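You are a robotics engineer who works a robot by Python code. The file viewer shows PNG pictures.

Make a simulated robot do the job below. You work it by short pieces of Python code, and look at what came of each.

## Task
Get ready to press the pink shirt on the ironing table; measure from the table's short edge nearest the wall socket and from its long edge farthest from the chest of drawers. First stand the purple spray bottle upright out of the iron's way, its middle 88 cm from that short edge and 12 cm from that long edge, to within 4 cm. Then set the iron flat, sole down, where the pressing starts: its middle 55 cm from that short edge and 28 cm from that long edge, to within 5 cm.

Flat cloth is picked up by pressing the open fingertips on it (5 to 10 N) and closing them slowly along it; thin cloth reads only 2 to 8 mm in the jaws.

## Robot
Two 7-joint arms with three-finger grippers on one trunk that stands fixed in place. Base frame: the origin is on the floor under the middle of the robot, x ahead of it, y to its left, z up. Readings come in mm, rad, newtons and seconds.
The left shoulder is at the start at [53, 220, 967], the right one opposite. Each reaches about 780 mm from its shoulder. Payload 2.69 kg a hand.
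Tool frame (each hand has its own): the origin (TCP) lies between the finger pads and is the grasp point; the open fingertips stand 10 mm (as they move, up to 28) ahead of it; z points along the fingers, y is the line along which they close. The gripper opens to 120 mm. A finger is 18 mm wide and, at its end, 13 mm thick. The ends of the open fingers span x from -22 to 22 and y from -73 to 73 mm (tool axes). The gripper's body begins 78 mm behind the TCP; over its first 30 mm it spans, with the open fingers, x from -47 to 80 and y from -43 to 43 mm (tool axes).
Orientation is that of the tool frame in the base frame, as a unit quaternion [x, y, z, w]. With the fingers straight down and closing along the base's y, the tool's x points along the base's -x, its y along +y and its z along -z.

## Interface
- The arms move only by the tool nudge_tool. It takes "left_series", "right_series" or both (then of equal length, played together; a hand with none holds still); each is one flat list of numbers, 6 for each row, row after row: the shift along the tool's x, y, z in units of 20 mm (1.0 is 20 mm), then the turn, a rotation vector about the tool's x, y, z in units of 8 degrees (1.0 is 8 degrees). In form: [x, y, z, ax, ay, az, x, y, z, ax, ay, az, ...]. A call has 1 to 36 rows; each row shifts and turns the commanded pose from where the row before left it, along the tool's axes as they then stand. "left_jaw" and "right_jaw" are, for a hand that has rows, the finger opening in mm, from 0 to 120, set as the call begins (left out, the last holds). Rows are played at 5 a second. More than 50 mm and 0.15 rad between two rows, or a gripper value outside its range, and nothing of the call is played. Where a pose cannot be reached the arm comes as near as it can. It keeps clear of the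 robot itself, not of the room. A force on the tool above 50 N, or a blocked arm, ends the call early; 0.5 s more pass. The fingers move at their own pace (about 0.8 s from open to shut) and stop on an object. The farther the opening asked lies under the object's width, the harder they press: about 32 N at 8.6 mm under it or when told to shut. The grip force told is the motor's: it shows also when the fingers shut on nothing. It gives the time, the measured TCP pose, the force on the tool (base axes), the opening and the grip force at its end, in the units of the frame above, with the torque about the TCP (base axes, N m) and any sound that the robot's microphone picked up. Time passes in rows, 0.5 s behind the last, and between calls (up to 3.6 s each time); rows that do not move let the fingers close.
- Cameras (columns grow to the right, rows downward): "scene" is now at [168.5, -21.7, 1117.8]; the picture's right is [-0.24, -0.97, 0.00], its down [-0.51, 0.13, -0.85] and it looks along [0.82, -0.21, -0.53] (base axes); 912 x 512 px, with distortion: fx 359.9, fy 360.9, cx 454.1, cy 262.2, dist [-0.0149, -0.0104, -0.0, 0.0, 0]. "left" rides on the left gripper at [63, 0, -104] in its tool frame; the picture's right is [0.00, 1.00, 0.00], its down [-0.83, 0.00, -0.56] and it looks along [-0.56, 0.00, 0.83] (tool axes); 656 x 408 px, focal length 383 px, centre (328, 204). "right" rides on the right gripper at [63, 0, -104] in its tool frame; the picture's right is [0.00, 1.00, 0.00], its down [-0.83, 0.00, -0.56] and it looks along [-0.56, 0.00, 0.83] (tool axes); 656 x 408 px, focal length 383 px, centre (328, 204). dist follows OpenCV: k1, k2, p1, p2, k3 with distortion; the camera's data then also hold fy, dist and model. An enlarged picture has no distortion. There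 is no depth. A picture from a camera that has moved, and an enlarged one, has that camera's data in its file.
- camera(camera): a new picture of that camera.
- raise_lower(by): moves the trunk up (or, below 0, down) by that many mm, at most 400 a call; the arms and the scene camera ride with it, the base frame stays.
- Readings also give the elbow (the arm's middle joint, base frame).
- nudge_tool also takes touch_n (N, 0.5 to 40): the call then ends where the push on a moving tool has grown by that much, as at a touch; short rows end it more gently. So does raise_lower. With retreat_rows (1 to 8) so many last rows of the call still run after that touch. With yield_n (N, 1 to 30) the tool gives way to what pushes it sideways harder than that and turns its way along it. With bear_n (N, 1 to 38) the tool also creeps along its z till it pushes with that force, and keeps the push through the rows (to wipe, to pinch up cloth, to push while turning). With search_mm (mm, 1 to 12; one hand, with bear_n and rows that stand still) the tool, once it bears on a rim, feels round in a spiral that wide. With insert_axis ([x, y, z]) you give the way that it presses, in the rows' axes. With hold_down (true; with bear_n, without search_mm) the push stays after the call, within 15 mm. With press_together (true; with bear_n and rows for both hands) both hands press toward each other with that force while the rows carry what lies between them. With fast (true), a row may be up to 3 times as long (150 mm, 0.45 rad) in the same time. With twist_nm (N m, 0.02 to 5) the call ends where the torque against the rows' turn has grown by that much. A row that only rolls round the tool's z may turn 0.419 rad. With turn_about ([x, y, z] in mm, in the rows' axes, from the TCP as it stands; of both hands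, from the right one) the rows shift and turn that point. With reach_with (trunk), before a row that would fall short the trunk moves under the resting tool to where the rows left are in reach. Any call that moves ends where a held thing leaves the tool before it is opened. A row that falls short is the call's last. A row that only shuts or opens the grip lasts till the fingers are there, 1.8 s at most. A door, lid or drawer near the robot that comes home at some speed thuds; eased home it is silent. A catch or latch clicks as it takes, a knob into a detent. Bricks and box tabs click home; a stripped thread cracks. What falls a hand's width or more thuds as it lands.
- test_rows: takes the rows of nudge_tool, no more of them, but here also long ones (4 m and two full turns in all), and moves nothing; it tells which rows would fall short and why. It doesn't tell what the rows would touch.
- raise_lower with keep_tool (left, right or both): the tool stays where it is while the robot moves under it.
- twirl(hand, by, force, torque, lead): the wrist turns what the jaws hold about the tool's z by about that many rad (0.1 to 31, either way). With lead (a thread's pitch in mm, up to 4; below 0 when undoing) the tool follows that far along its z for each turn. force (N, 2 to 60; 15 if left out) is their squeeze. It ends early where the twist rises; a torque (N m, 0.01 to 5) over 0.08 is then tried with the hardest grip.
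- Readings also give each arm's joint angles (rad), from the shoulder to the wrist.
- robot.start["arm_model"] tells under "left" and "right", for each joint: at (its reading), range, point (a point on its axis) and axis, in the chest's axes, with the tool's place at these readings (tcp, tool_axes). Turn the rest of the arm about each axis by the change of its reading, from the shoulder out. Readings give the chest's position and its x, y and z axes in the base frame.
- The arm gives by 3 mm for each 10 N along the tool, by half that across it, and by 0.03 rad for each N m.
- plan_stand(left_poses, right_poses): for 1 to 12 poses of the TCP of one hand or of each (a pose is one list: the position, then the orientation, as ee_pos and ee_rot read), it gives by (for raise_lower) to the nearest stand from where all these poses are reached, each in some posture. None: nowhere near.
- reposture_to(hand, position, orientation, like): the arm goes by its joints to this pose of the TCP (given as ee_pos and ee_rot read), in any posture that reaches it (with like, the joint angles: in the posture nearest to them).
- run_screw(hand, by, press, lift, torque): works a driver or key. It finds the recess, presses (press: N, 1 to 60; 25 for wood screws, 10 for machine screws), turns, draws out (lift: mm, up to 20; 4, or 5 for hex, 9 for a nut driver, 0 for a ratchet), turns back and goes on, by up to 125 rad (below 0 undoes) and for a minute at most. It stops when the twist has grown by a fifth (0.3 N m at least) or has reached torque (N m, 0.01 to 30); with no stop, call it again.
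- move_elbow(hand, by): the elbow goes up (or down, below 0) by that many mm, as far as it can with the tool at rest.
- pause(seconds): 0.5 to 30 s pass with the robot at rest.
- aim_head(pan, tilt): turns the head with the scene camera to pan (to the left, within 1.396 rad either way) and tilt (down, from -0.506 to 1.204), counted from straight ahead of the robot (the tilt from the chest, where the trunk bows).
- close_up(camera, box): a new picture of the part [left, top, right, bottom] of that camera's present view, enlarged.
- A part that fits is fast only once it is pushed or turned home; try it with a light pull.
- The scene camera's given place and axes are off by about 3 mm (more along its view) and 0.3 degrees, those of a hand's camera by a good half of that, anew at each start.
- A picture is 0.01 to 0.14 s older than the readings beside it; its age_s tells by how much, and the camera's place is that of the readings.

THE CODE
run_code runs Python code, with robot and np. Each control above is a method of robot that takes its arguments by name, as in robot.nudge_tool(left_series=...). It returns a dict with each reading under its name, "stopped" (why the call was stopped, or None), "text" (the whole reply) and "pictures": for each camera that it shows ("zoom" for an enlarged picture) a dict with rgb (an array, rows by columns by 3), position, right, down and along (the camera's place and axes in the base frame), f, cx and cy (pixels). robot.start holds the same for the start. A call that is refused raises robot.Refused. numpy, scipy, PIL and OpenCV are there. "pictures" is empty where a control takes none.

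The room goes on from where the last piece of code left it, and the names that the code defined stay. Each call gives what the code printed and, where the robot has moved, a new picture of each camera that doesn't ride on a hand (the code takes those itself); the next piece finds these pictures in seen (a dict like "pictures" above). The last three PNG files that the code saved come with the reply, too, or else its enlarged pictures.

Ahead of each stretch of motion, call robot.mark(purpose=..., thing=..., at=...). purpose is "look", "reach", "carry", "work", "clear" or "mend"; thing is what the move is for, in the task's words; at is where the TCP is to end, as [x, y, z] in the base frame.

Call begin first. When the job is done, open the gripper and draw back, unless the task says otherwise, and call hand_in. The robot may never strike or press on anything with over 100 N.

Request:
begin()

```text
The code runs in /workdir/runs/start0.
time_s: 0.0
left_ee_pos: [344.2, 14.0, 1105.2]
left_ee_rot: [0.0, 1.0, 0.0, 0.001]
left_wrist_force: [-0.1, -0.2, -0.3]
left_torque: [0.03, 0.0, 0.03]
left_opening: 120.3
left_gripper_force: 0.1
left_joint angles: [2.96, 0.119, 1.524, 1.122, -0.733, -1.981, 1.168]
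left_elbow: [231.7, 225.6, 1198.4]
right_ee_pos: [361.5, -395.0, 1085.2]
right_ee_rot: [0.0, 1.0, 0.0, 0.001]
right_wrist_force: [-0.1, -0.5, 0.4]
right_torque: [-0.01, 0.01, 0.0]
right_opening: 119.8
right_gripper_force: 0.1
right_joint angles: [2.96, -0.22, -1.433, 1.234, 0.73, -1.916, -1.105]
right_elbow: [233.0, -183.7, 1194.1]
trunk travel left (down, up): [-338.0, 99.0]
chest position: [35.3, 0.3, 976.2]
chest axes: [[0.8904, -0.0002, -0.4551], [0.0002, 1.0, 0.0], [0.4551, -0.0001, 0.8904]]
head pan, tilt: [-0.244, 0.559]
at 0 s; pictures: scene
```

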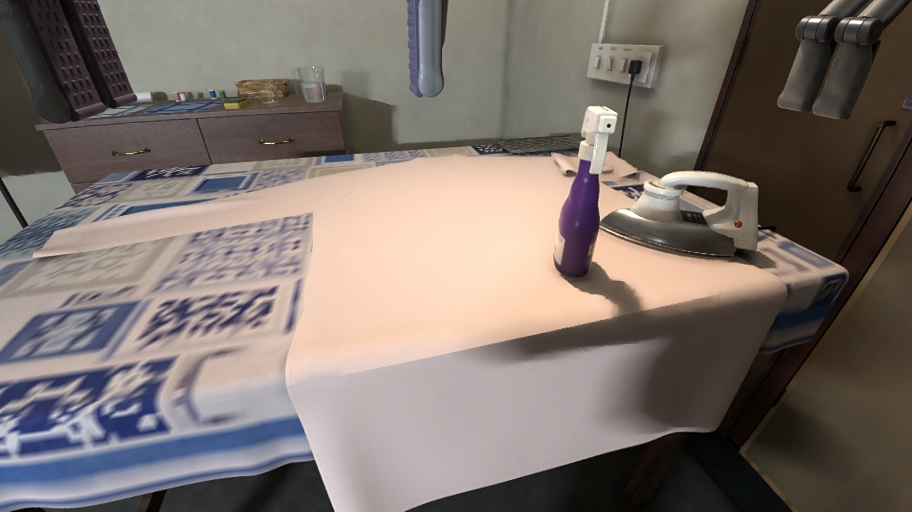

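```python
from PIL import Image
import cv2, json
print(robot.start.keys())
print(robot.start['arm_model'])
P0={}
for c in ['scene','left','right']:
    r=robot.camera(camera=c)
    p=r['pictures'][c]; P0[c]=p
    print(c,{k:v for k,v in p.items() if k!='rgb'})
    im=Image.fromarray(p['rgb']); im.resize((im.width*2,im.height*2),Image.LANCZOS).save(f'{c}0.png')
```

```text
dict_keys(['stopped', 'text', 'time_s', 'left_ee_pos', 'left_ee_rot', 'left_wrist_force', 'left_torque', 'left_opening', 'left_gripper_force', 'left_joint angles', 'left_elbow', 'right_ee_pos', 'right_ee_rot', 'right_wrist_force', 'right_torque', 'right_opening', 'right_gripper_force', 'right_joint angles', 'right_elbow', 'trunk travel left (down, up)', 'chest position', 'chest axes', 'head pan, tilt', 'pictures', 'arm_model'])
{'left': {'at': [2.96008, 0.11851, 1.5235, 1.12242, -0.73217, -1.98165, 1.16675], 'range': [[-1.15192, 2.96706], [-0.40143, 2.56563], [-2.56563, 2.56563], [0.03491, 2.51327], [-2.86234, 2.86234], [-2.00713, 2.00713], [-3.00197, 3.00197]], 'point': [[20.0, 154.2, 0.0], [20.0, 220.2, 0.0], [35.7, 230.5, 85.3], [74.1, 226.5, 287.5], [89.8, 169.2, 355.8], [115.2, 15.2, 450.9], [140.3, 15.2, 402.0]], 'axis': [[0.0, -1.0, 0.0], [-0.9836, 0.0, 0.1806], [-0.1793, -0.1181, -0.9767], [0.9814, 0.047, -0.1859], [-0.1389, 0.8426, -0.5203], [-0.8182, -0.3936, -0.419], [-0.456, 0.0004, 0.89]], 'slides': [False, False, False, False, False, False, False], 'tcp': [215.7, 15.1, 254.8], 'tool_axes': [[-0.89, -0.0005, -0.456], [-0.0003, 1.0, -0.0006], [0.456, -0.0004, -0.89]]}, 'right': {'at': [2.96008, -0.21991, -1.43239, 1.23395, 0.72937, -1.91567, -1.1041], 'range': [[-1.15192, 2.96706], [-0.40143, 2.56563], [-2.56563, 2.56563], [0.03491, 2.51327], [-2.86234, 2.86234], [-2.00713, 2.00713], [-3.00197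, 3.00197]], 'point': [[20.0, -154.2, 0.0], [20.0, -220.2, 0.0], [35.4, -201.2, 83.9], [76.3, -184.1, 284.8], [98.5, -241.5, 351.2], [139.3, -395.0, 441.6], [164.4, -395.0, 392.6]], 'axis': [[0.0, -1.0, 0.0], [0.9836, 0.0, -0.1806], [0.1762, 0.2181, 0.9599], [0.9687, 0.1346, -0.2084], [0.2231, -0.8402, 0.4943], [-0.7946, -0.4505, -0.407], [0.4559, -0.0001, -0.89]], 'slides': [False, False, False, False, False, False, False], 'tcp': [239.8, -395.1, 245.4], 'tool_axes': [[-0.89, -0.0005, -0.4559], [-0.0004, 1.0, -0.0004], [0.4559, -0.0001, -0.89]]}}
scene {'position': array([ 168.5,  -21.7, 1117.8]), 'right': array([-0.2423, -0.9702,  0.    ]), 'down': array([-0.5143,  0.1285, -0.8479]), 'along': array([ 0.8227, -0.2055, -0.5301]), 'f': 359.9, 'cx': 454.1, 'cy': 262.2, 'fy': 360.9, 'dist': array([-0.0149, -0.0104, -0.    ,  0.    ,  0.    ]), 'model': 'radial', 'age_s': 0.053}
left {'position': array([ 279.8,   15.2, 1208.8]), 'right': array([ 4.e-03,  1.e+00, -3.e-04]), 'down': array([ 0.8308, -0.0031,  0.5566]), 'along': array([ 0.5566, -0.0025, -0.8308]), 'f': 382.6, 'cx': 328.0, 'cy': 204.0, 'age_s': 0.028}
right {'position': array([ 297.9, -395.1, 1188.9]), 'right': array([-4.3e-03,  1.0e+00, -1.0e-04]), 'down': array([0.8305, 0.0037, 0.557 ]), 'along': array([ 0.557 ,  0.0023, -0.8305]), 'f': 382.6, 'cx': 328.0, 'cy': 204.0, 'age_s': 0.043}
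at 0 s; pictures: scene0.png, left0.png, right0.png
```

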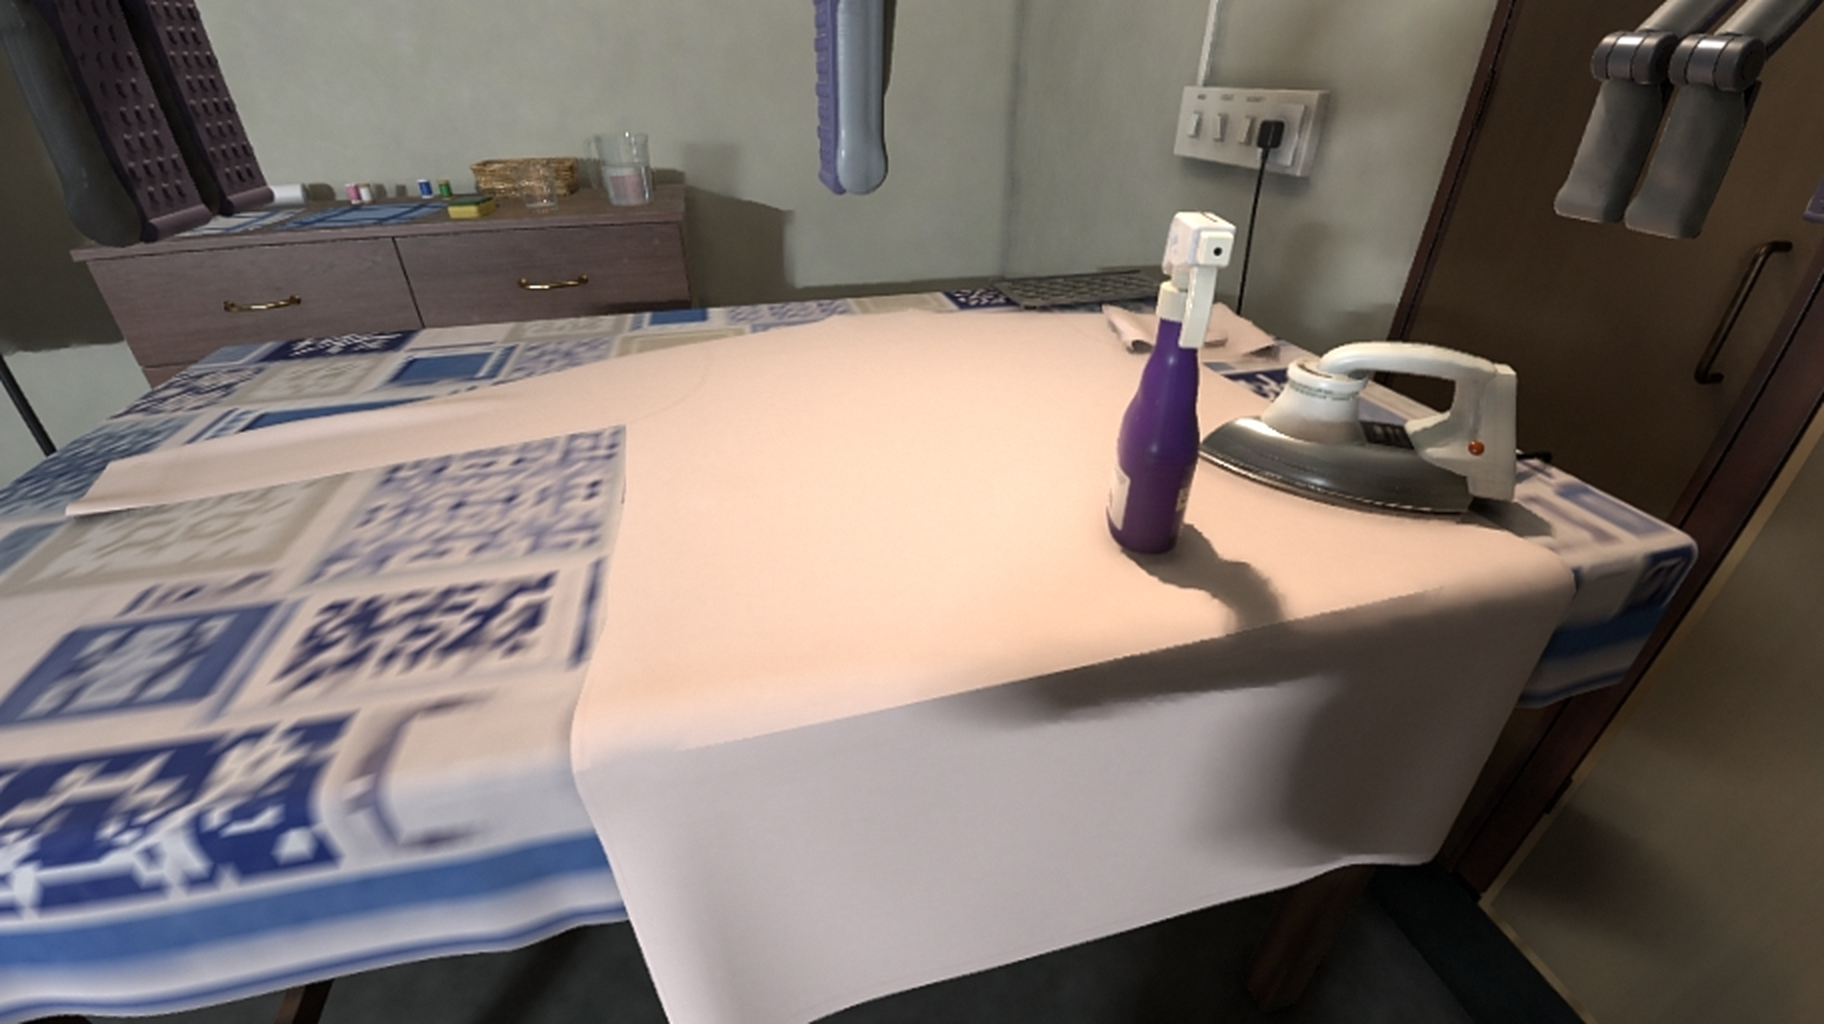

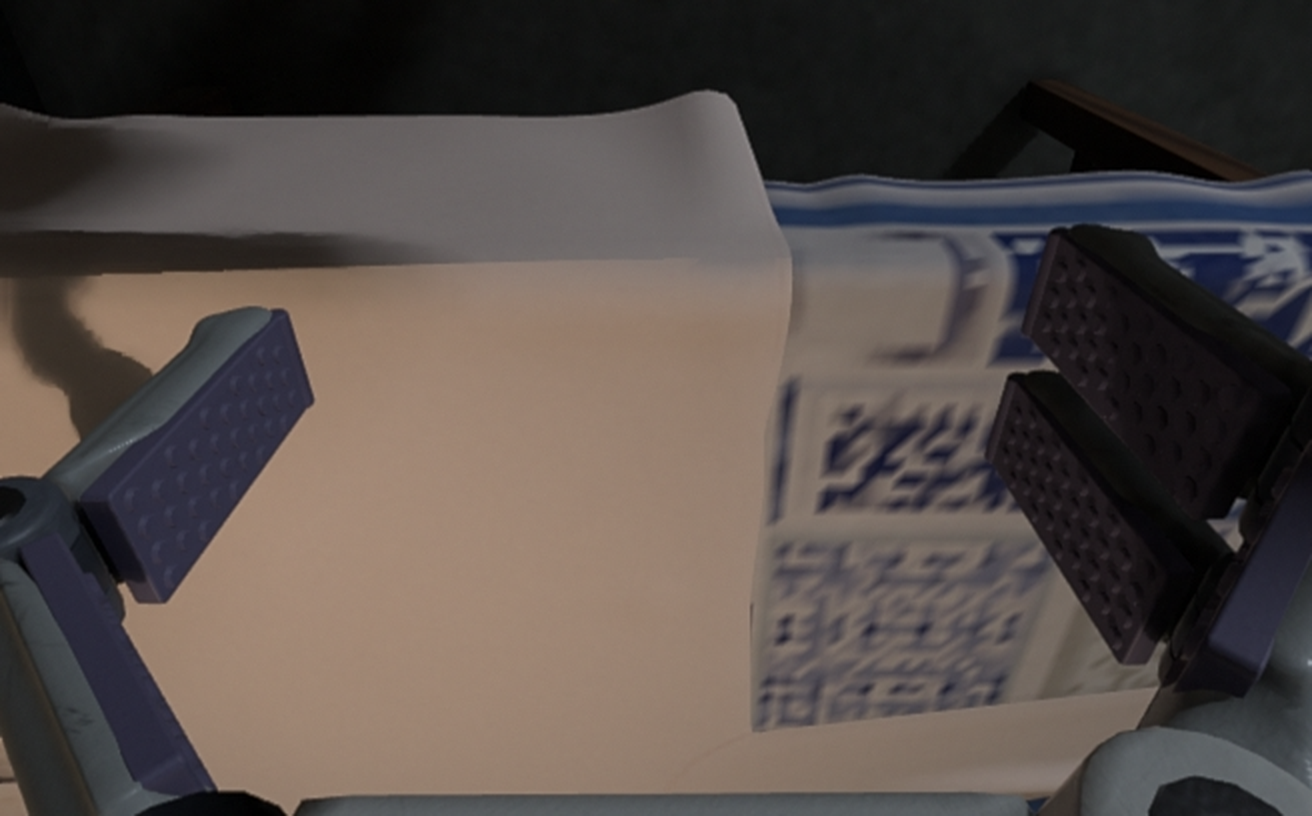

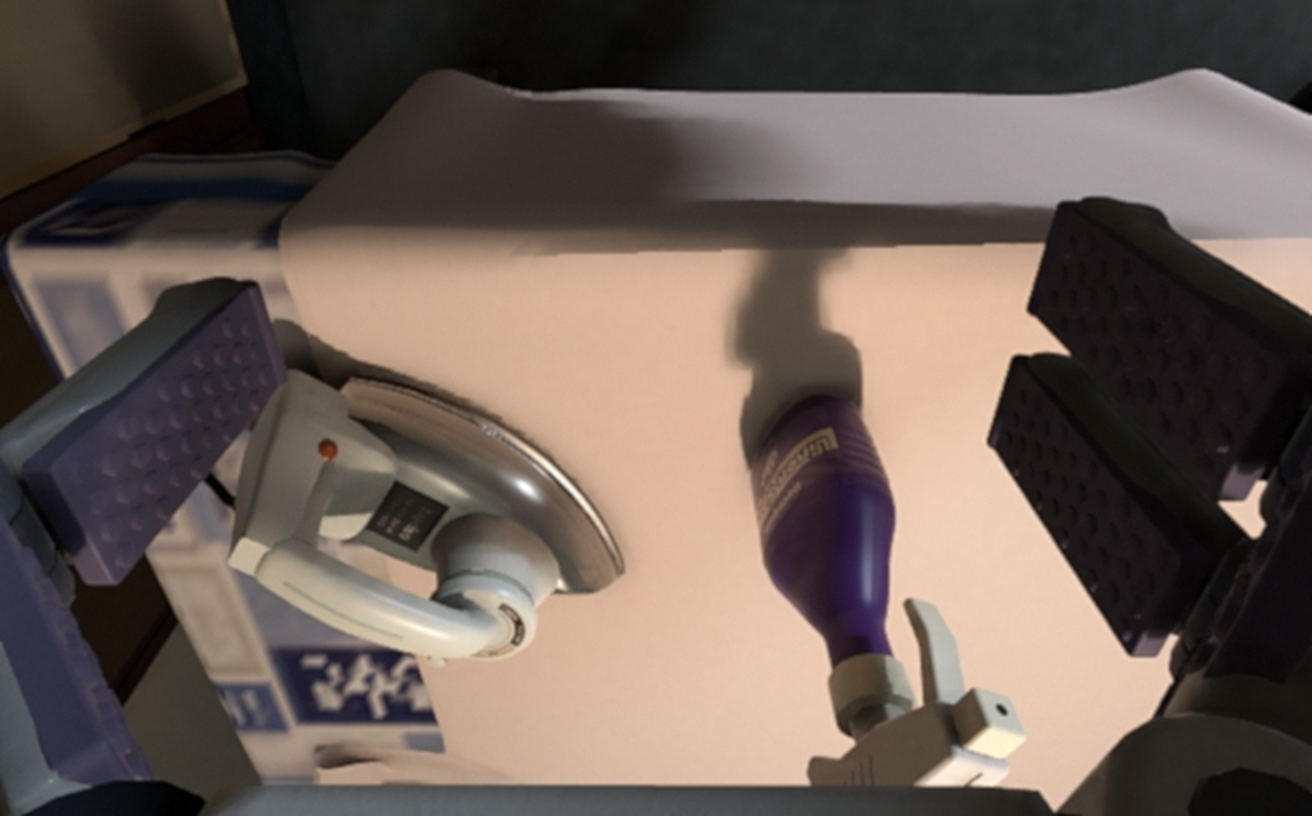

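```python
def ray(p,u,v):
    if 'dist' in p and p.get('dist') is not None:
        K=np.array([[p['f'],0,p['cx']],[0,p.get('fy',p['f']),p['cy']],[0,0,1]])
        x,y=cv2.undistortPointsIter(np.array([[[u,v]]],float),K,np.array(p['dist']),None,None,(3,50,1e-9))[0,0]
    else:
        x=(u-p['cx'])/p['f']; y=(v-p['cy'])/p.get('fy',p['f'])
    d=p['along']+x*p['right']+y*p['down']
    return np.array(p['position'],float),d/np.linalg.norm(d)
def proj(p,X):
    X=np.atleast_2d(np.array(X,float))-p['position']
    z=X@p['along']; x=X@p['right']/z; y=X@p['down']/z
    if 'dist' in p and p.get('dist') is not None:
        r2=x*x+y*y; k=1+p['dist'][0]*r2+p['dist'][1]*r2*r2; x=x*k;y=y*k
    return np.stack([p['cx']+p['f']*x,p['cy']+p.get('fy',p['f'])*y],-1)
def tri(*rs):
    A=np.zeros((3,3));b=np.zeros(3)
    for o,d in rs:
        M=np.eye(3)-np.outer(d,d);A+=M;b+=M@o
    X=np.linalg.solve(A,b)
    return X.round(1),[round(float(np.linalg.norm(np.cross(X-o,d))),1) for o,d in rs]
def onz(p,u,v,z):
    o,d=ray(p,u,v); return (o+d*(z-o[2])/d[2]).round(1)
S,L,R_=P0['scene'],P0['left'],P0['right']
h=lambda u,v:((u+.5)/2-.5,(v+.5)/2-.5)
print('light',tri(ray(S,*h(1476,447)),ray(R_,*h(327,450))))
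print('nozzle',tri(ray(S,*h(1217,250)),ray(R_,*h(1001,709))))
print('armpit',tri(ray(S,*h(626,426)),ray(L,*h(753,731))))
print('tip',tri(ray(S,*h(1200,450)),ray(R_,*h(623,573))))
Z={}
for n,c,b in [('iron','scene',[585,150,785,280]),('bot','scene',[500,95,680,290]),('ironr','right',[90,160,330,350])]:
    r=robot.close_up(camera=c,box=b); Z[n]=r['pictures']['zoom']; print(n,Z[n]['rgb'].shape,{k:v for k,v in Z[n].items() if k!='rgb'})
    Image.fromarray(Z[n]['rgb']).save(n+'.png')
```

```text
light (array([ 534.8, -559.4,  880.6]), [3.7, 3.7])
nozzle (array([ 519.4, -280.8, 1037.3]), [1.9, 1.9])
armpit (array([859. ,  91.3, 828.6]), [2.0, 2.0])
tip (array([ 666.9, -415.1,  833.7]), [1.0, 1.0])
iron (514, 912, 3) {'position': array([ 168.5,  -21.7, 1117.8]), 'right': array([-0.2423, -0.9702,  0.    ]), 'down': array([-0.5143,  0.1285, -0.8479]), 'along': array([ 0.8227, -0.2055, -0.5301]), 'f': 1391.9, 'cx': -453.9, 'cy': 443.7, 'age_s': 0.053}
bot (514, 912, 3) {'position': array([ 168.5,  -21.7, 1117.8]), 'right': array([-0.2423, -0.9702,  0.    ]), 'down': array([-0.5143,  0.1285, -0.8479]), 'along': array([ 0.8227, -0.2055, -0.5301]), 'f': 939.3, 'cx': 97.3, 'cy': 440.9, 'age_s': 0.053}
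ironr (408, 656, 3) {'position': array([ 297.9, -395.1, 1188.9]), 'right': array([-4.3e-03,  1.0e+00, -1.0e-04]), 'down': array([0.8305, 0.0037, 0.557 ]), 'along': array([ 0.557 ,  0.0023, -0.8305]), 'f': 821.5, 'cx': 581.4, 'cy': 94.5, 'age_s': 0.043}
at 0 s; pictures: iron.png, bot.png, ironr.png
```

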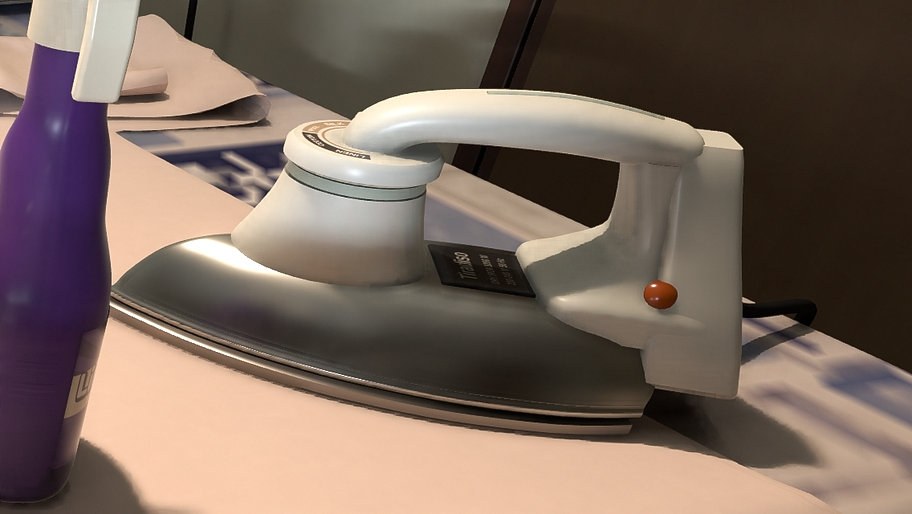

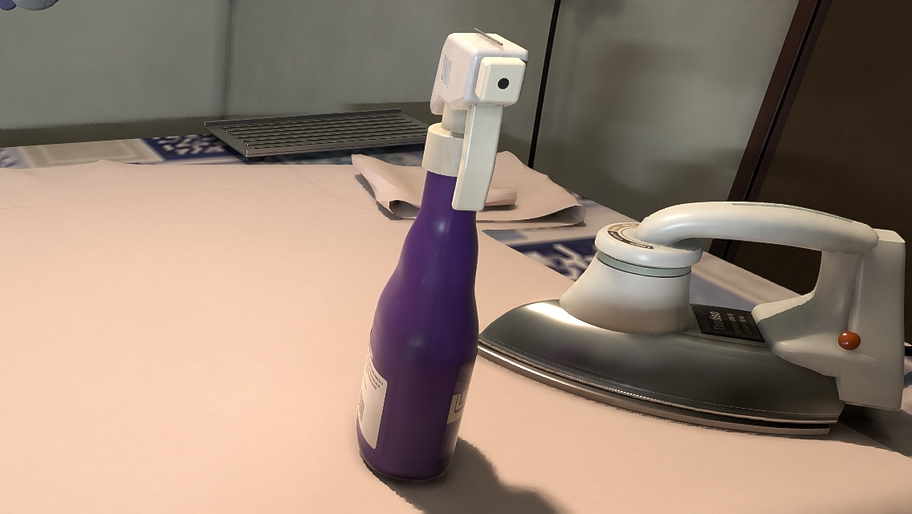

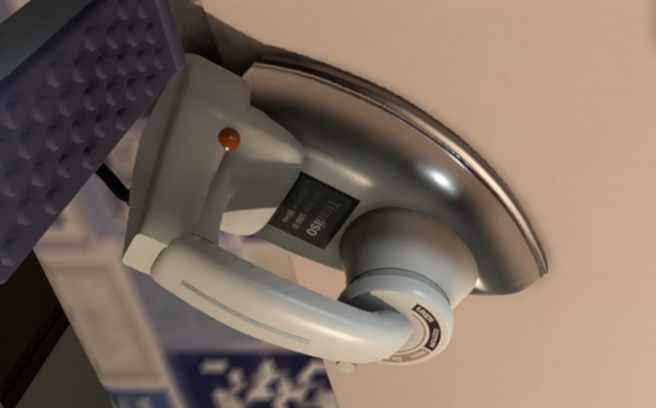

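```python
def ortho(p,z,x0=300,x1=1400,y0=-850,y1=850,s=1.0,grid=True):
    xs=np.arange(x1,x0,-s); ys=np.arange(y1,y0,-s)
    X,Y=np.meshgrid(xs,ys,indexing='ij')
    Pw=np.stack([X,Y,np.full_like(X,z)],-1).reshape(-1,3)
    uv=proj(p,Pw)
    D=Pw-p['position']; dz=D@p['along']; bad=(dz<1)|(np.hypot(D@p['right'],D@p['down'])>1.8*dz)
    uv[bad]=-10
    uv=uv.reshape(X.shape+(2,)).astype(np.float32)
    im=cv2.remap(p['rgb'],uv[...,0],uv[...,1],cv2.INTER_CUBIC)
    if grid:
        for x in range(int(np.ceil(x0/100)*100),x1,100):
            r=int((x1-x)/s); cv2.line(im,(0,r),(im.shape[1],r),(0,255,0),1); cv2.putText(im,str(x),(2,r-2),0,.5,(255,255,0),1)
        for y in range(int(np.ceil(y0/100)*100),y1,100):
            c=int((y1-y)/s); cv2.line(im,(c,0),(c,im.shape[0]),(0,255,0),1); cv2.putText(im,str(y),(c+2,14),0,.5,(255,255,0),1)
    return im
for n,p in P0.items(): Image.fromarray(ortho(p,825)).save('o_'+n+'.png')
```

```text
at 0 s; pictures: o_scene.png, o_left.png, o_right.png
```

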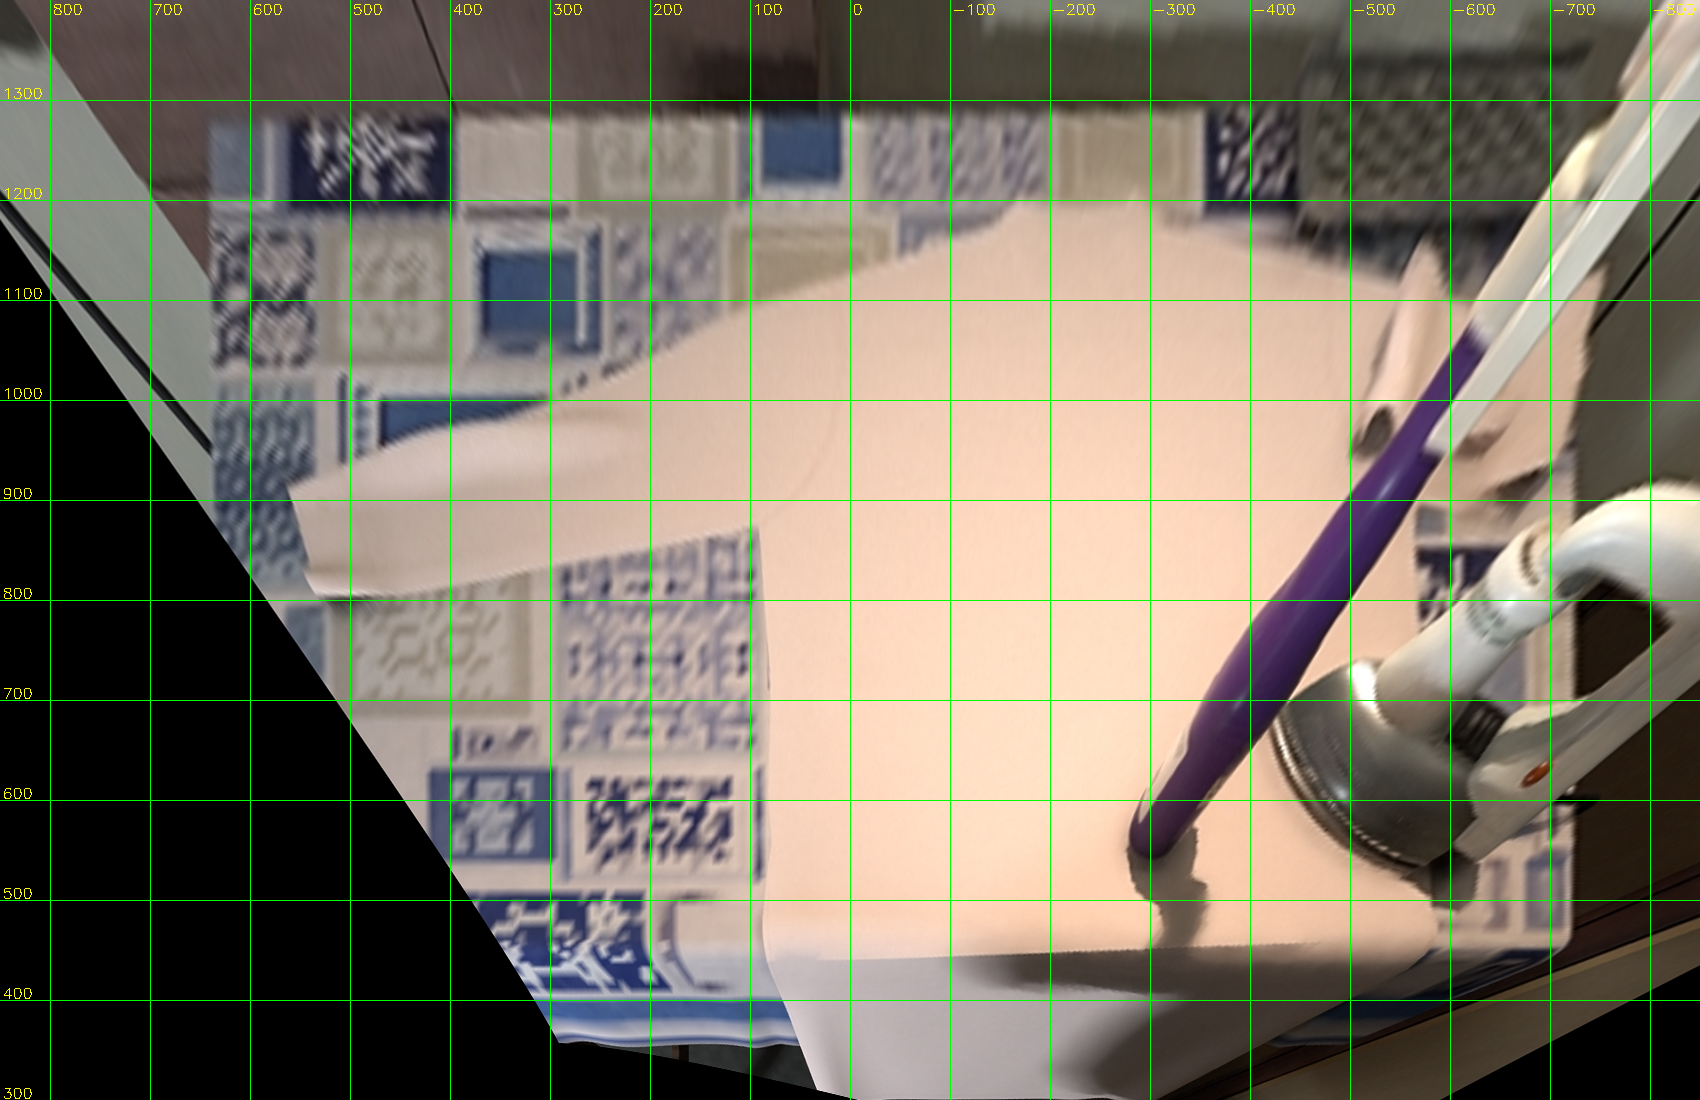

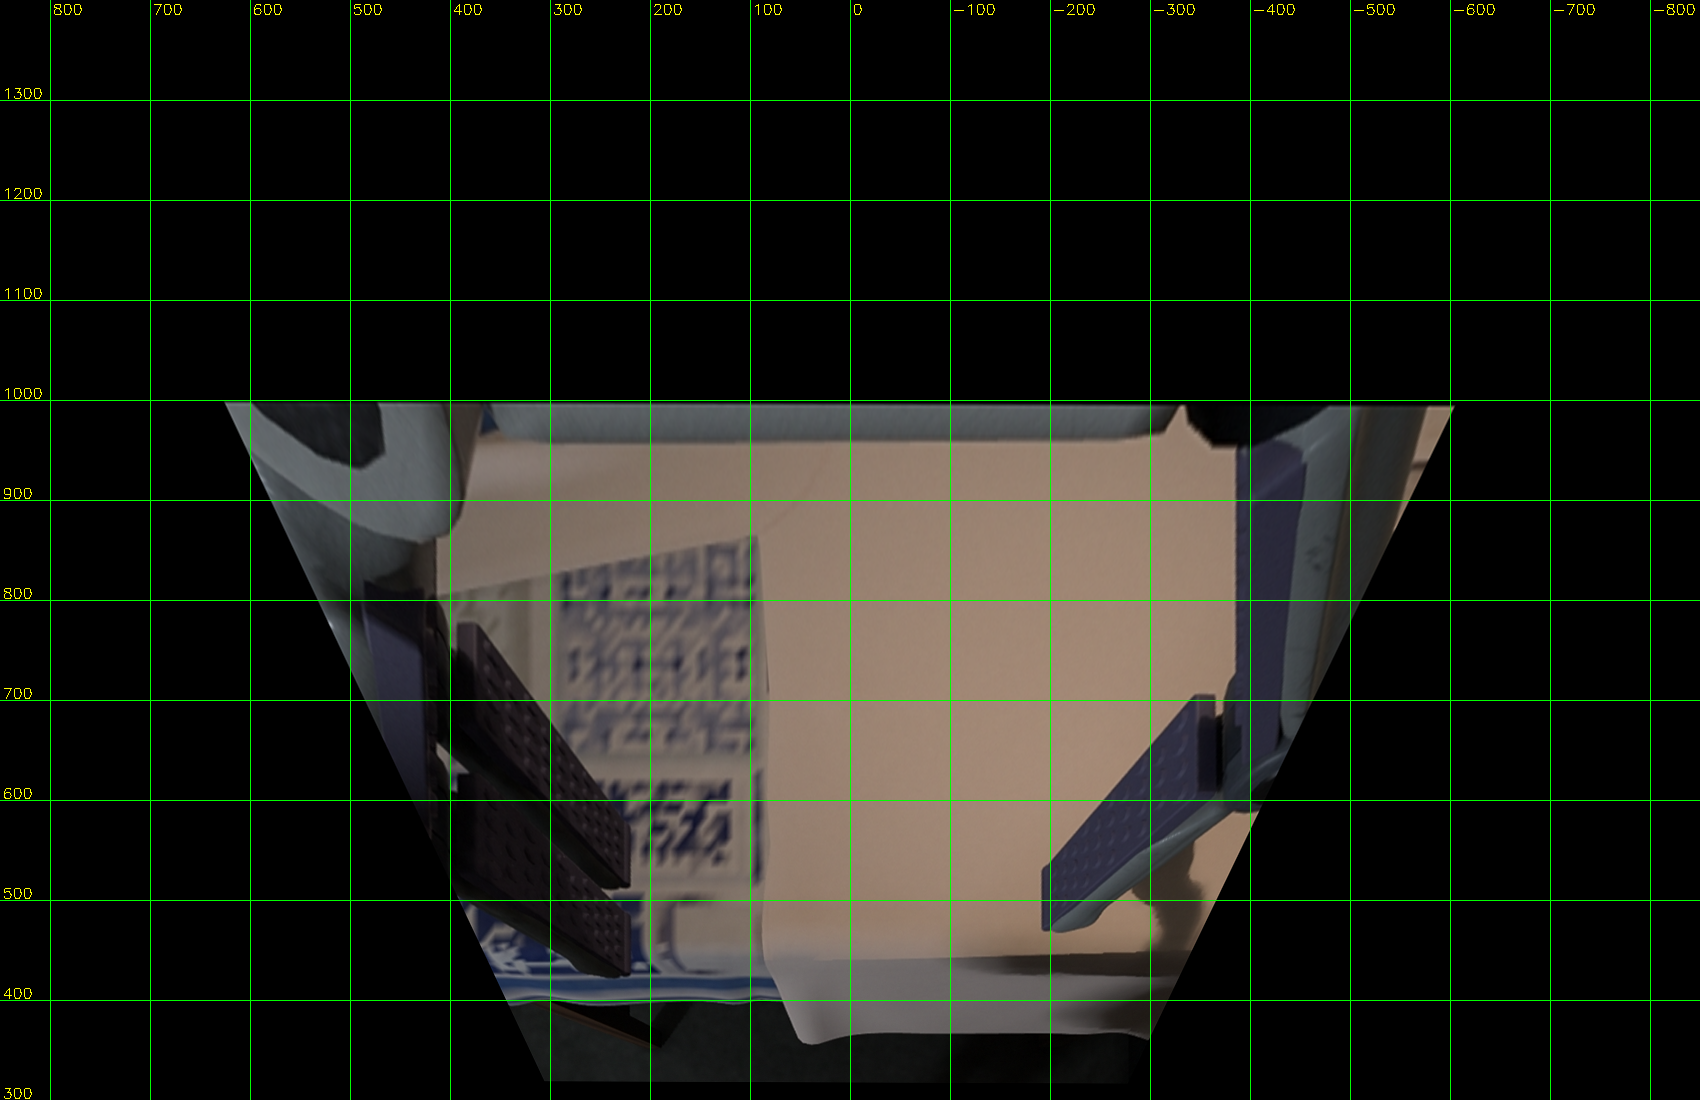

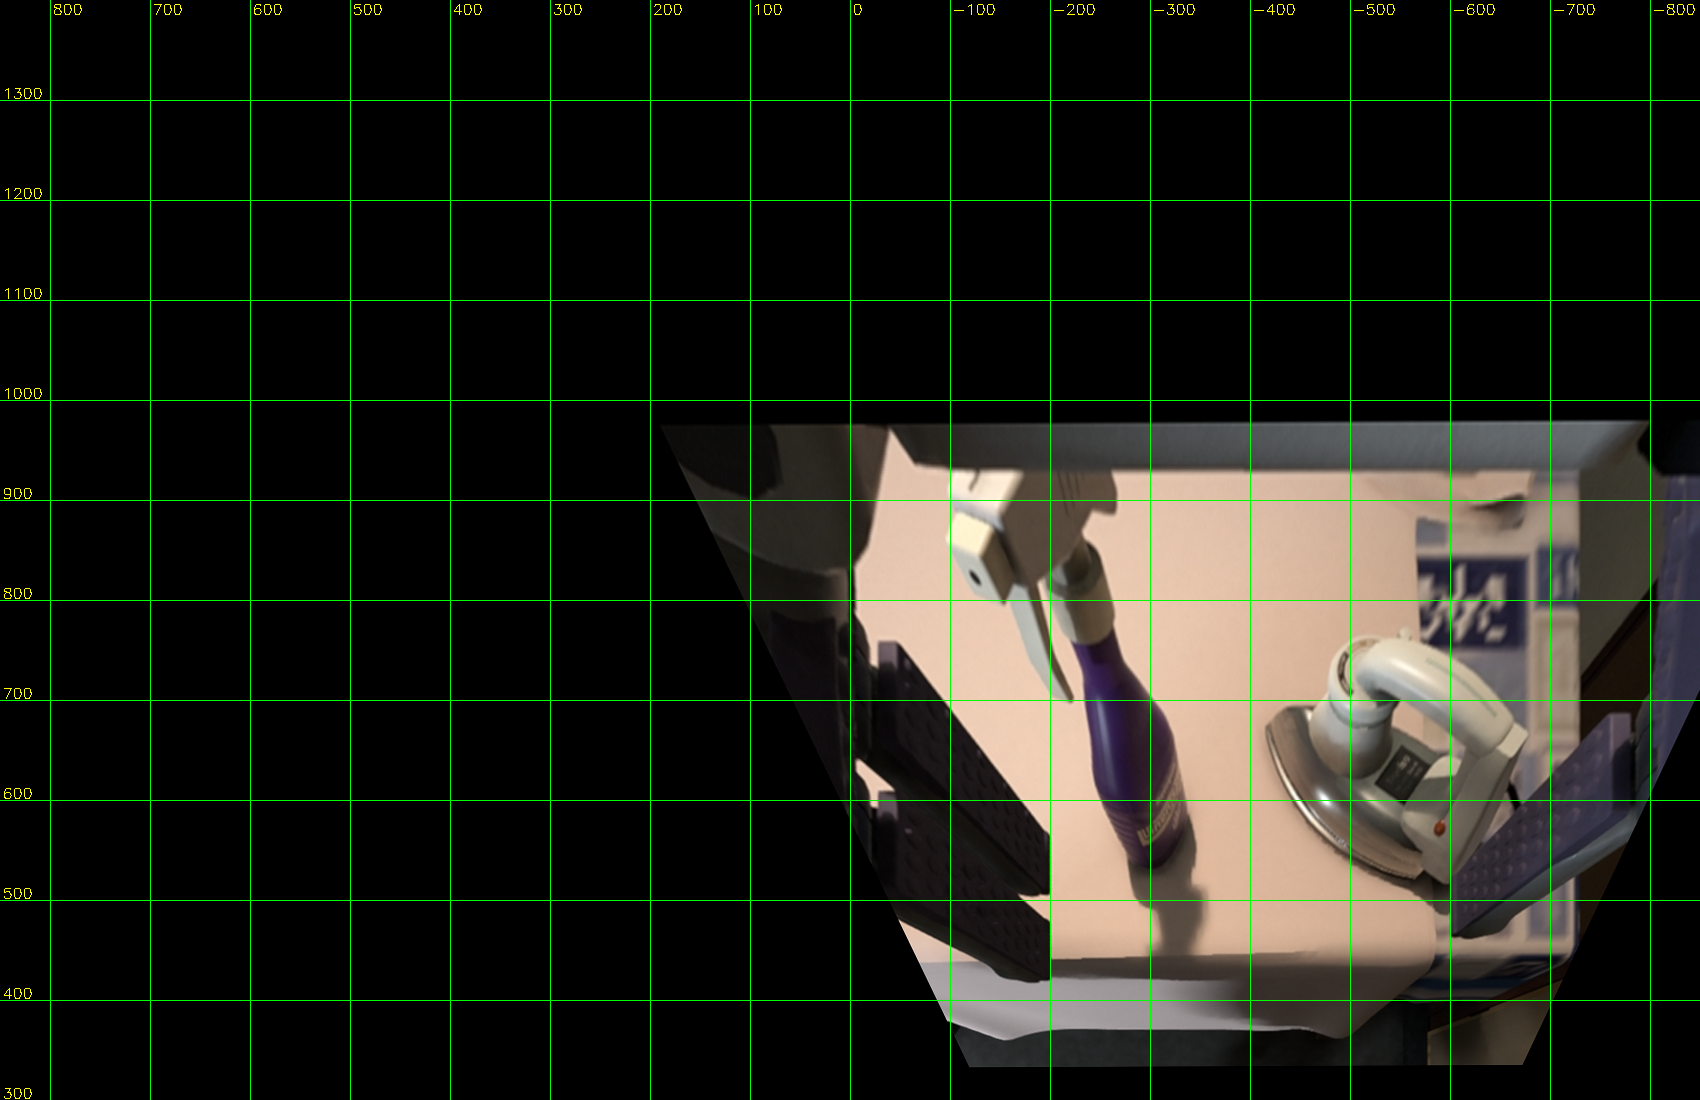

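```python
def zoom(n,c,b,scale=2):
    r=robot.close_up(camera=c,box=b); p=dict(r['pictures']['zoom'])
    if scale!=1:
        p['rgb']=cv2.resize(p['rgb'],None,fx=scale,fy=scale,interpolation=cv2.INTER_CUBIC)
        p['f']*=scale; p['cx']=(p['cx'])*scale; p['cy']=(p['cy'])*scale
    Z[n]=p; Image.fromarray(p['rgb']).save(n+'.png'); return p
zoom('botr','right',[350,180,540,408]); zoom('bot2','scene',[520,95,650,285]); zoom('corner','scene',[720,210,870,370])
```

```text
at 0 s; pictures: botr.png, bot2.png, corner.png
```

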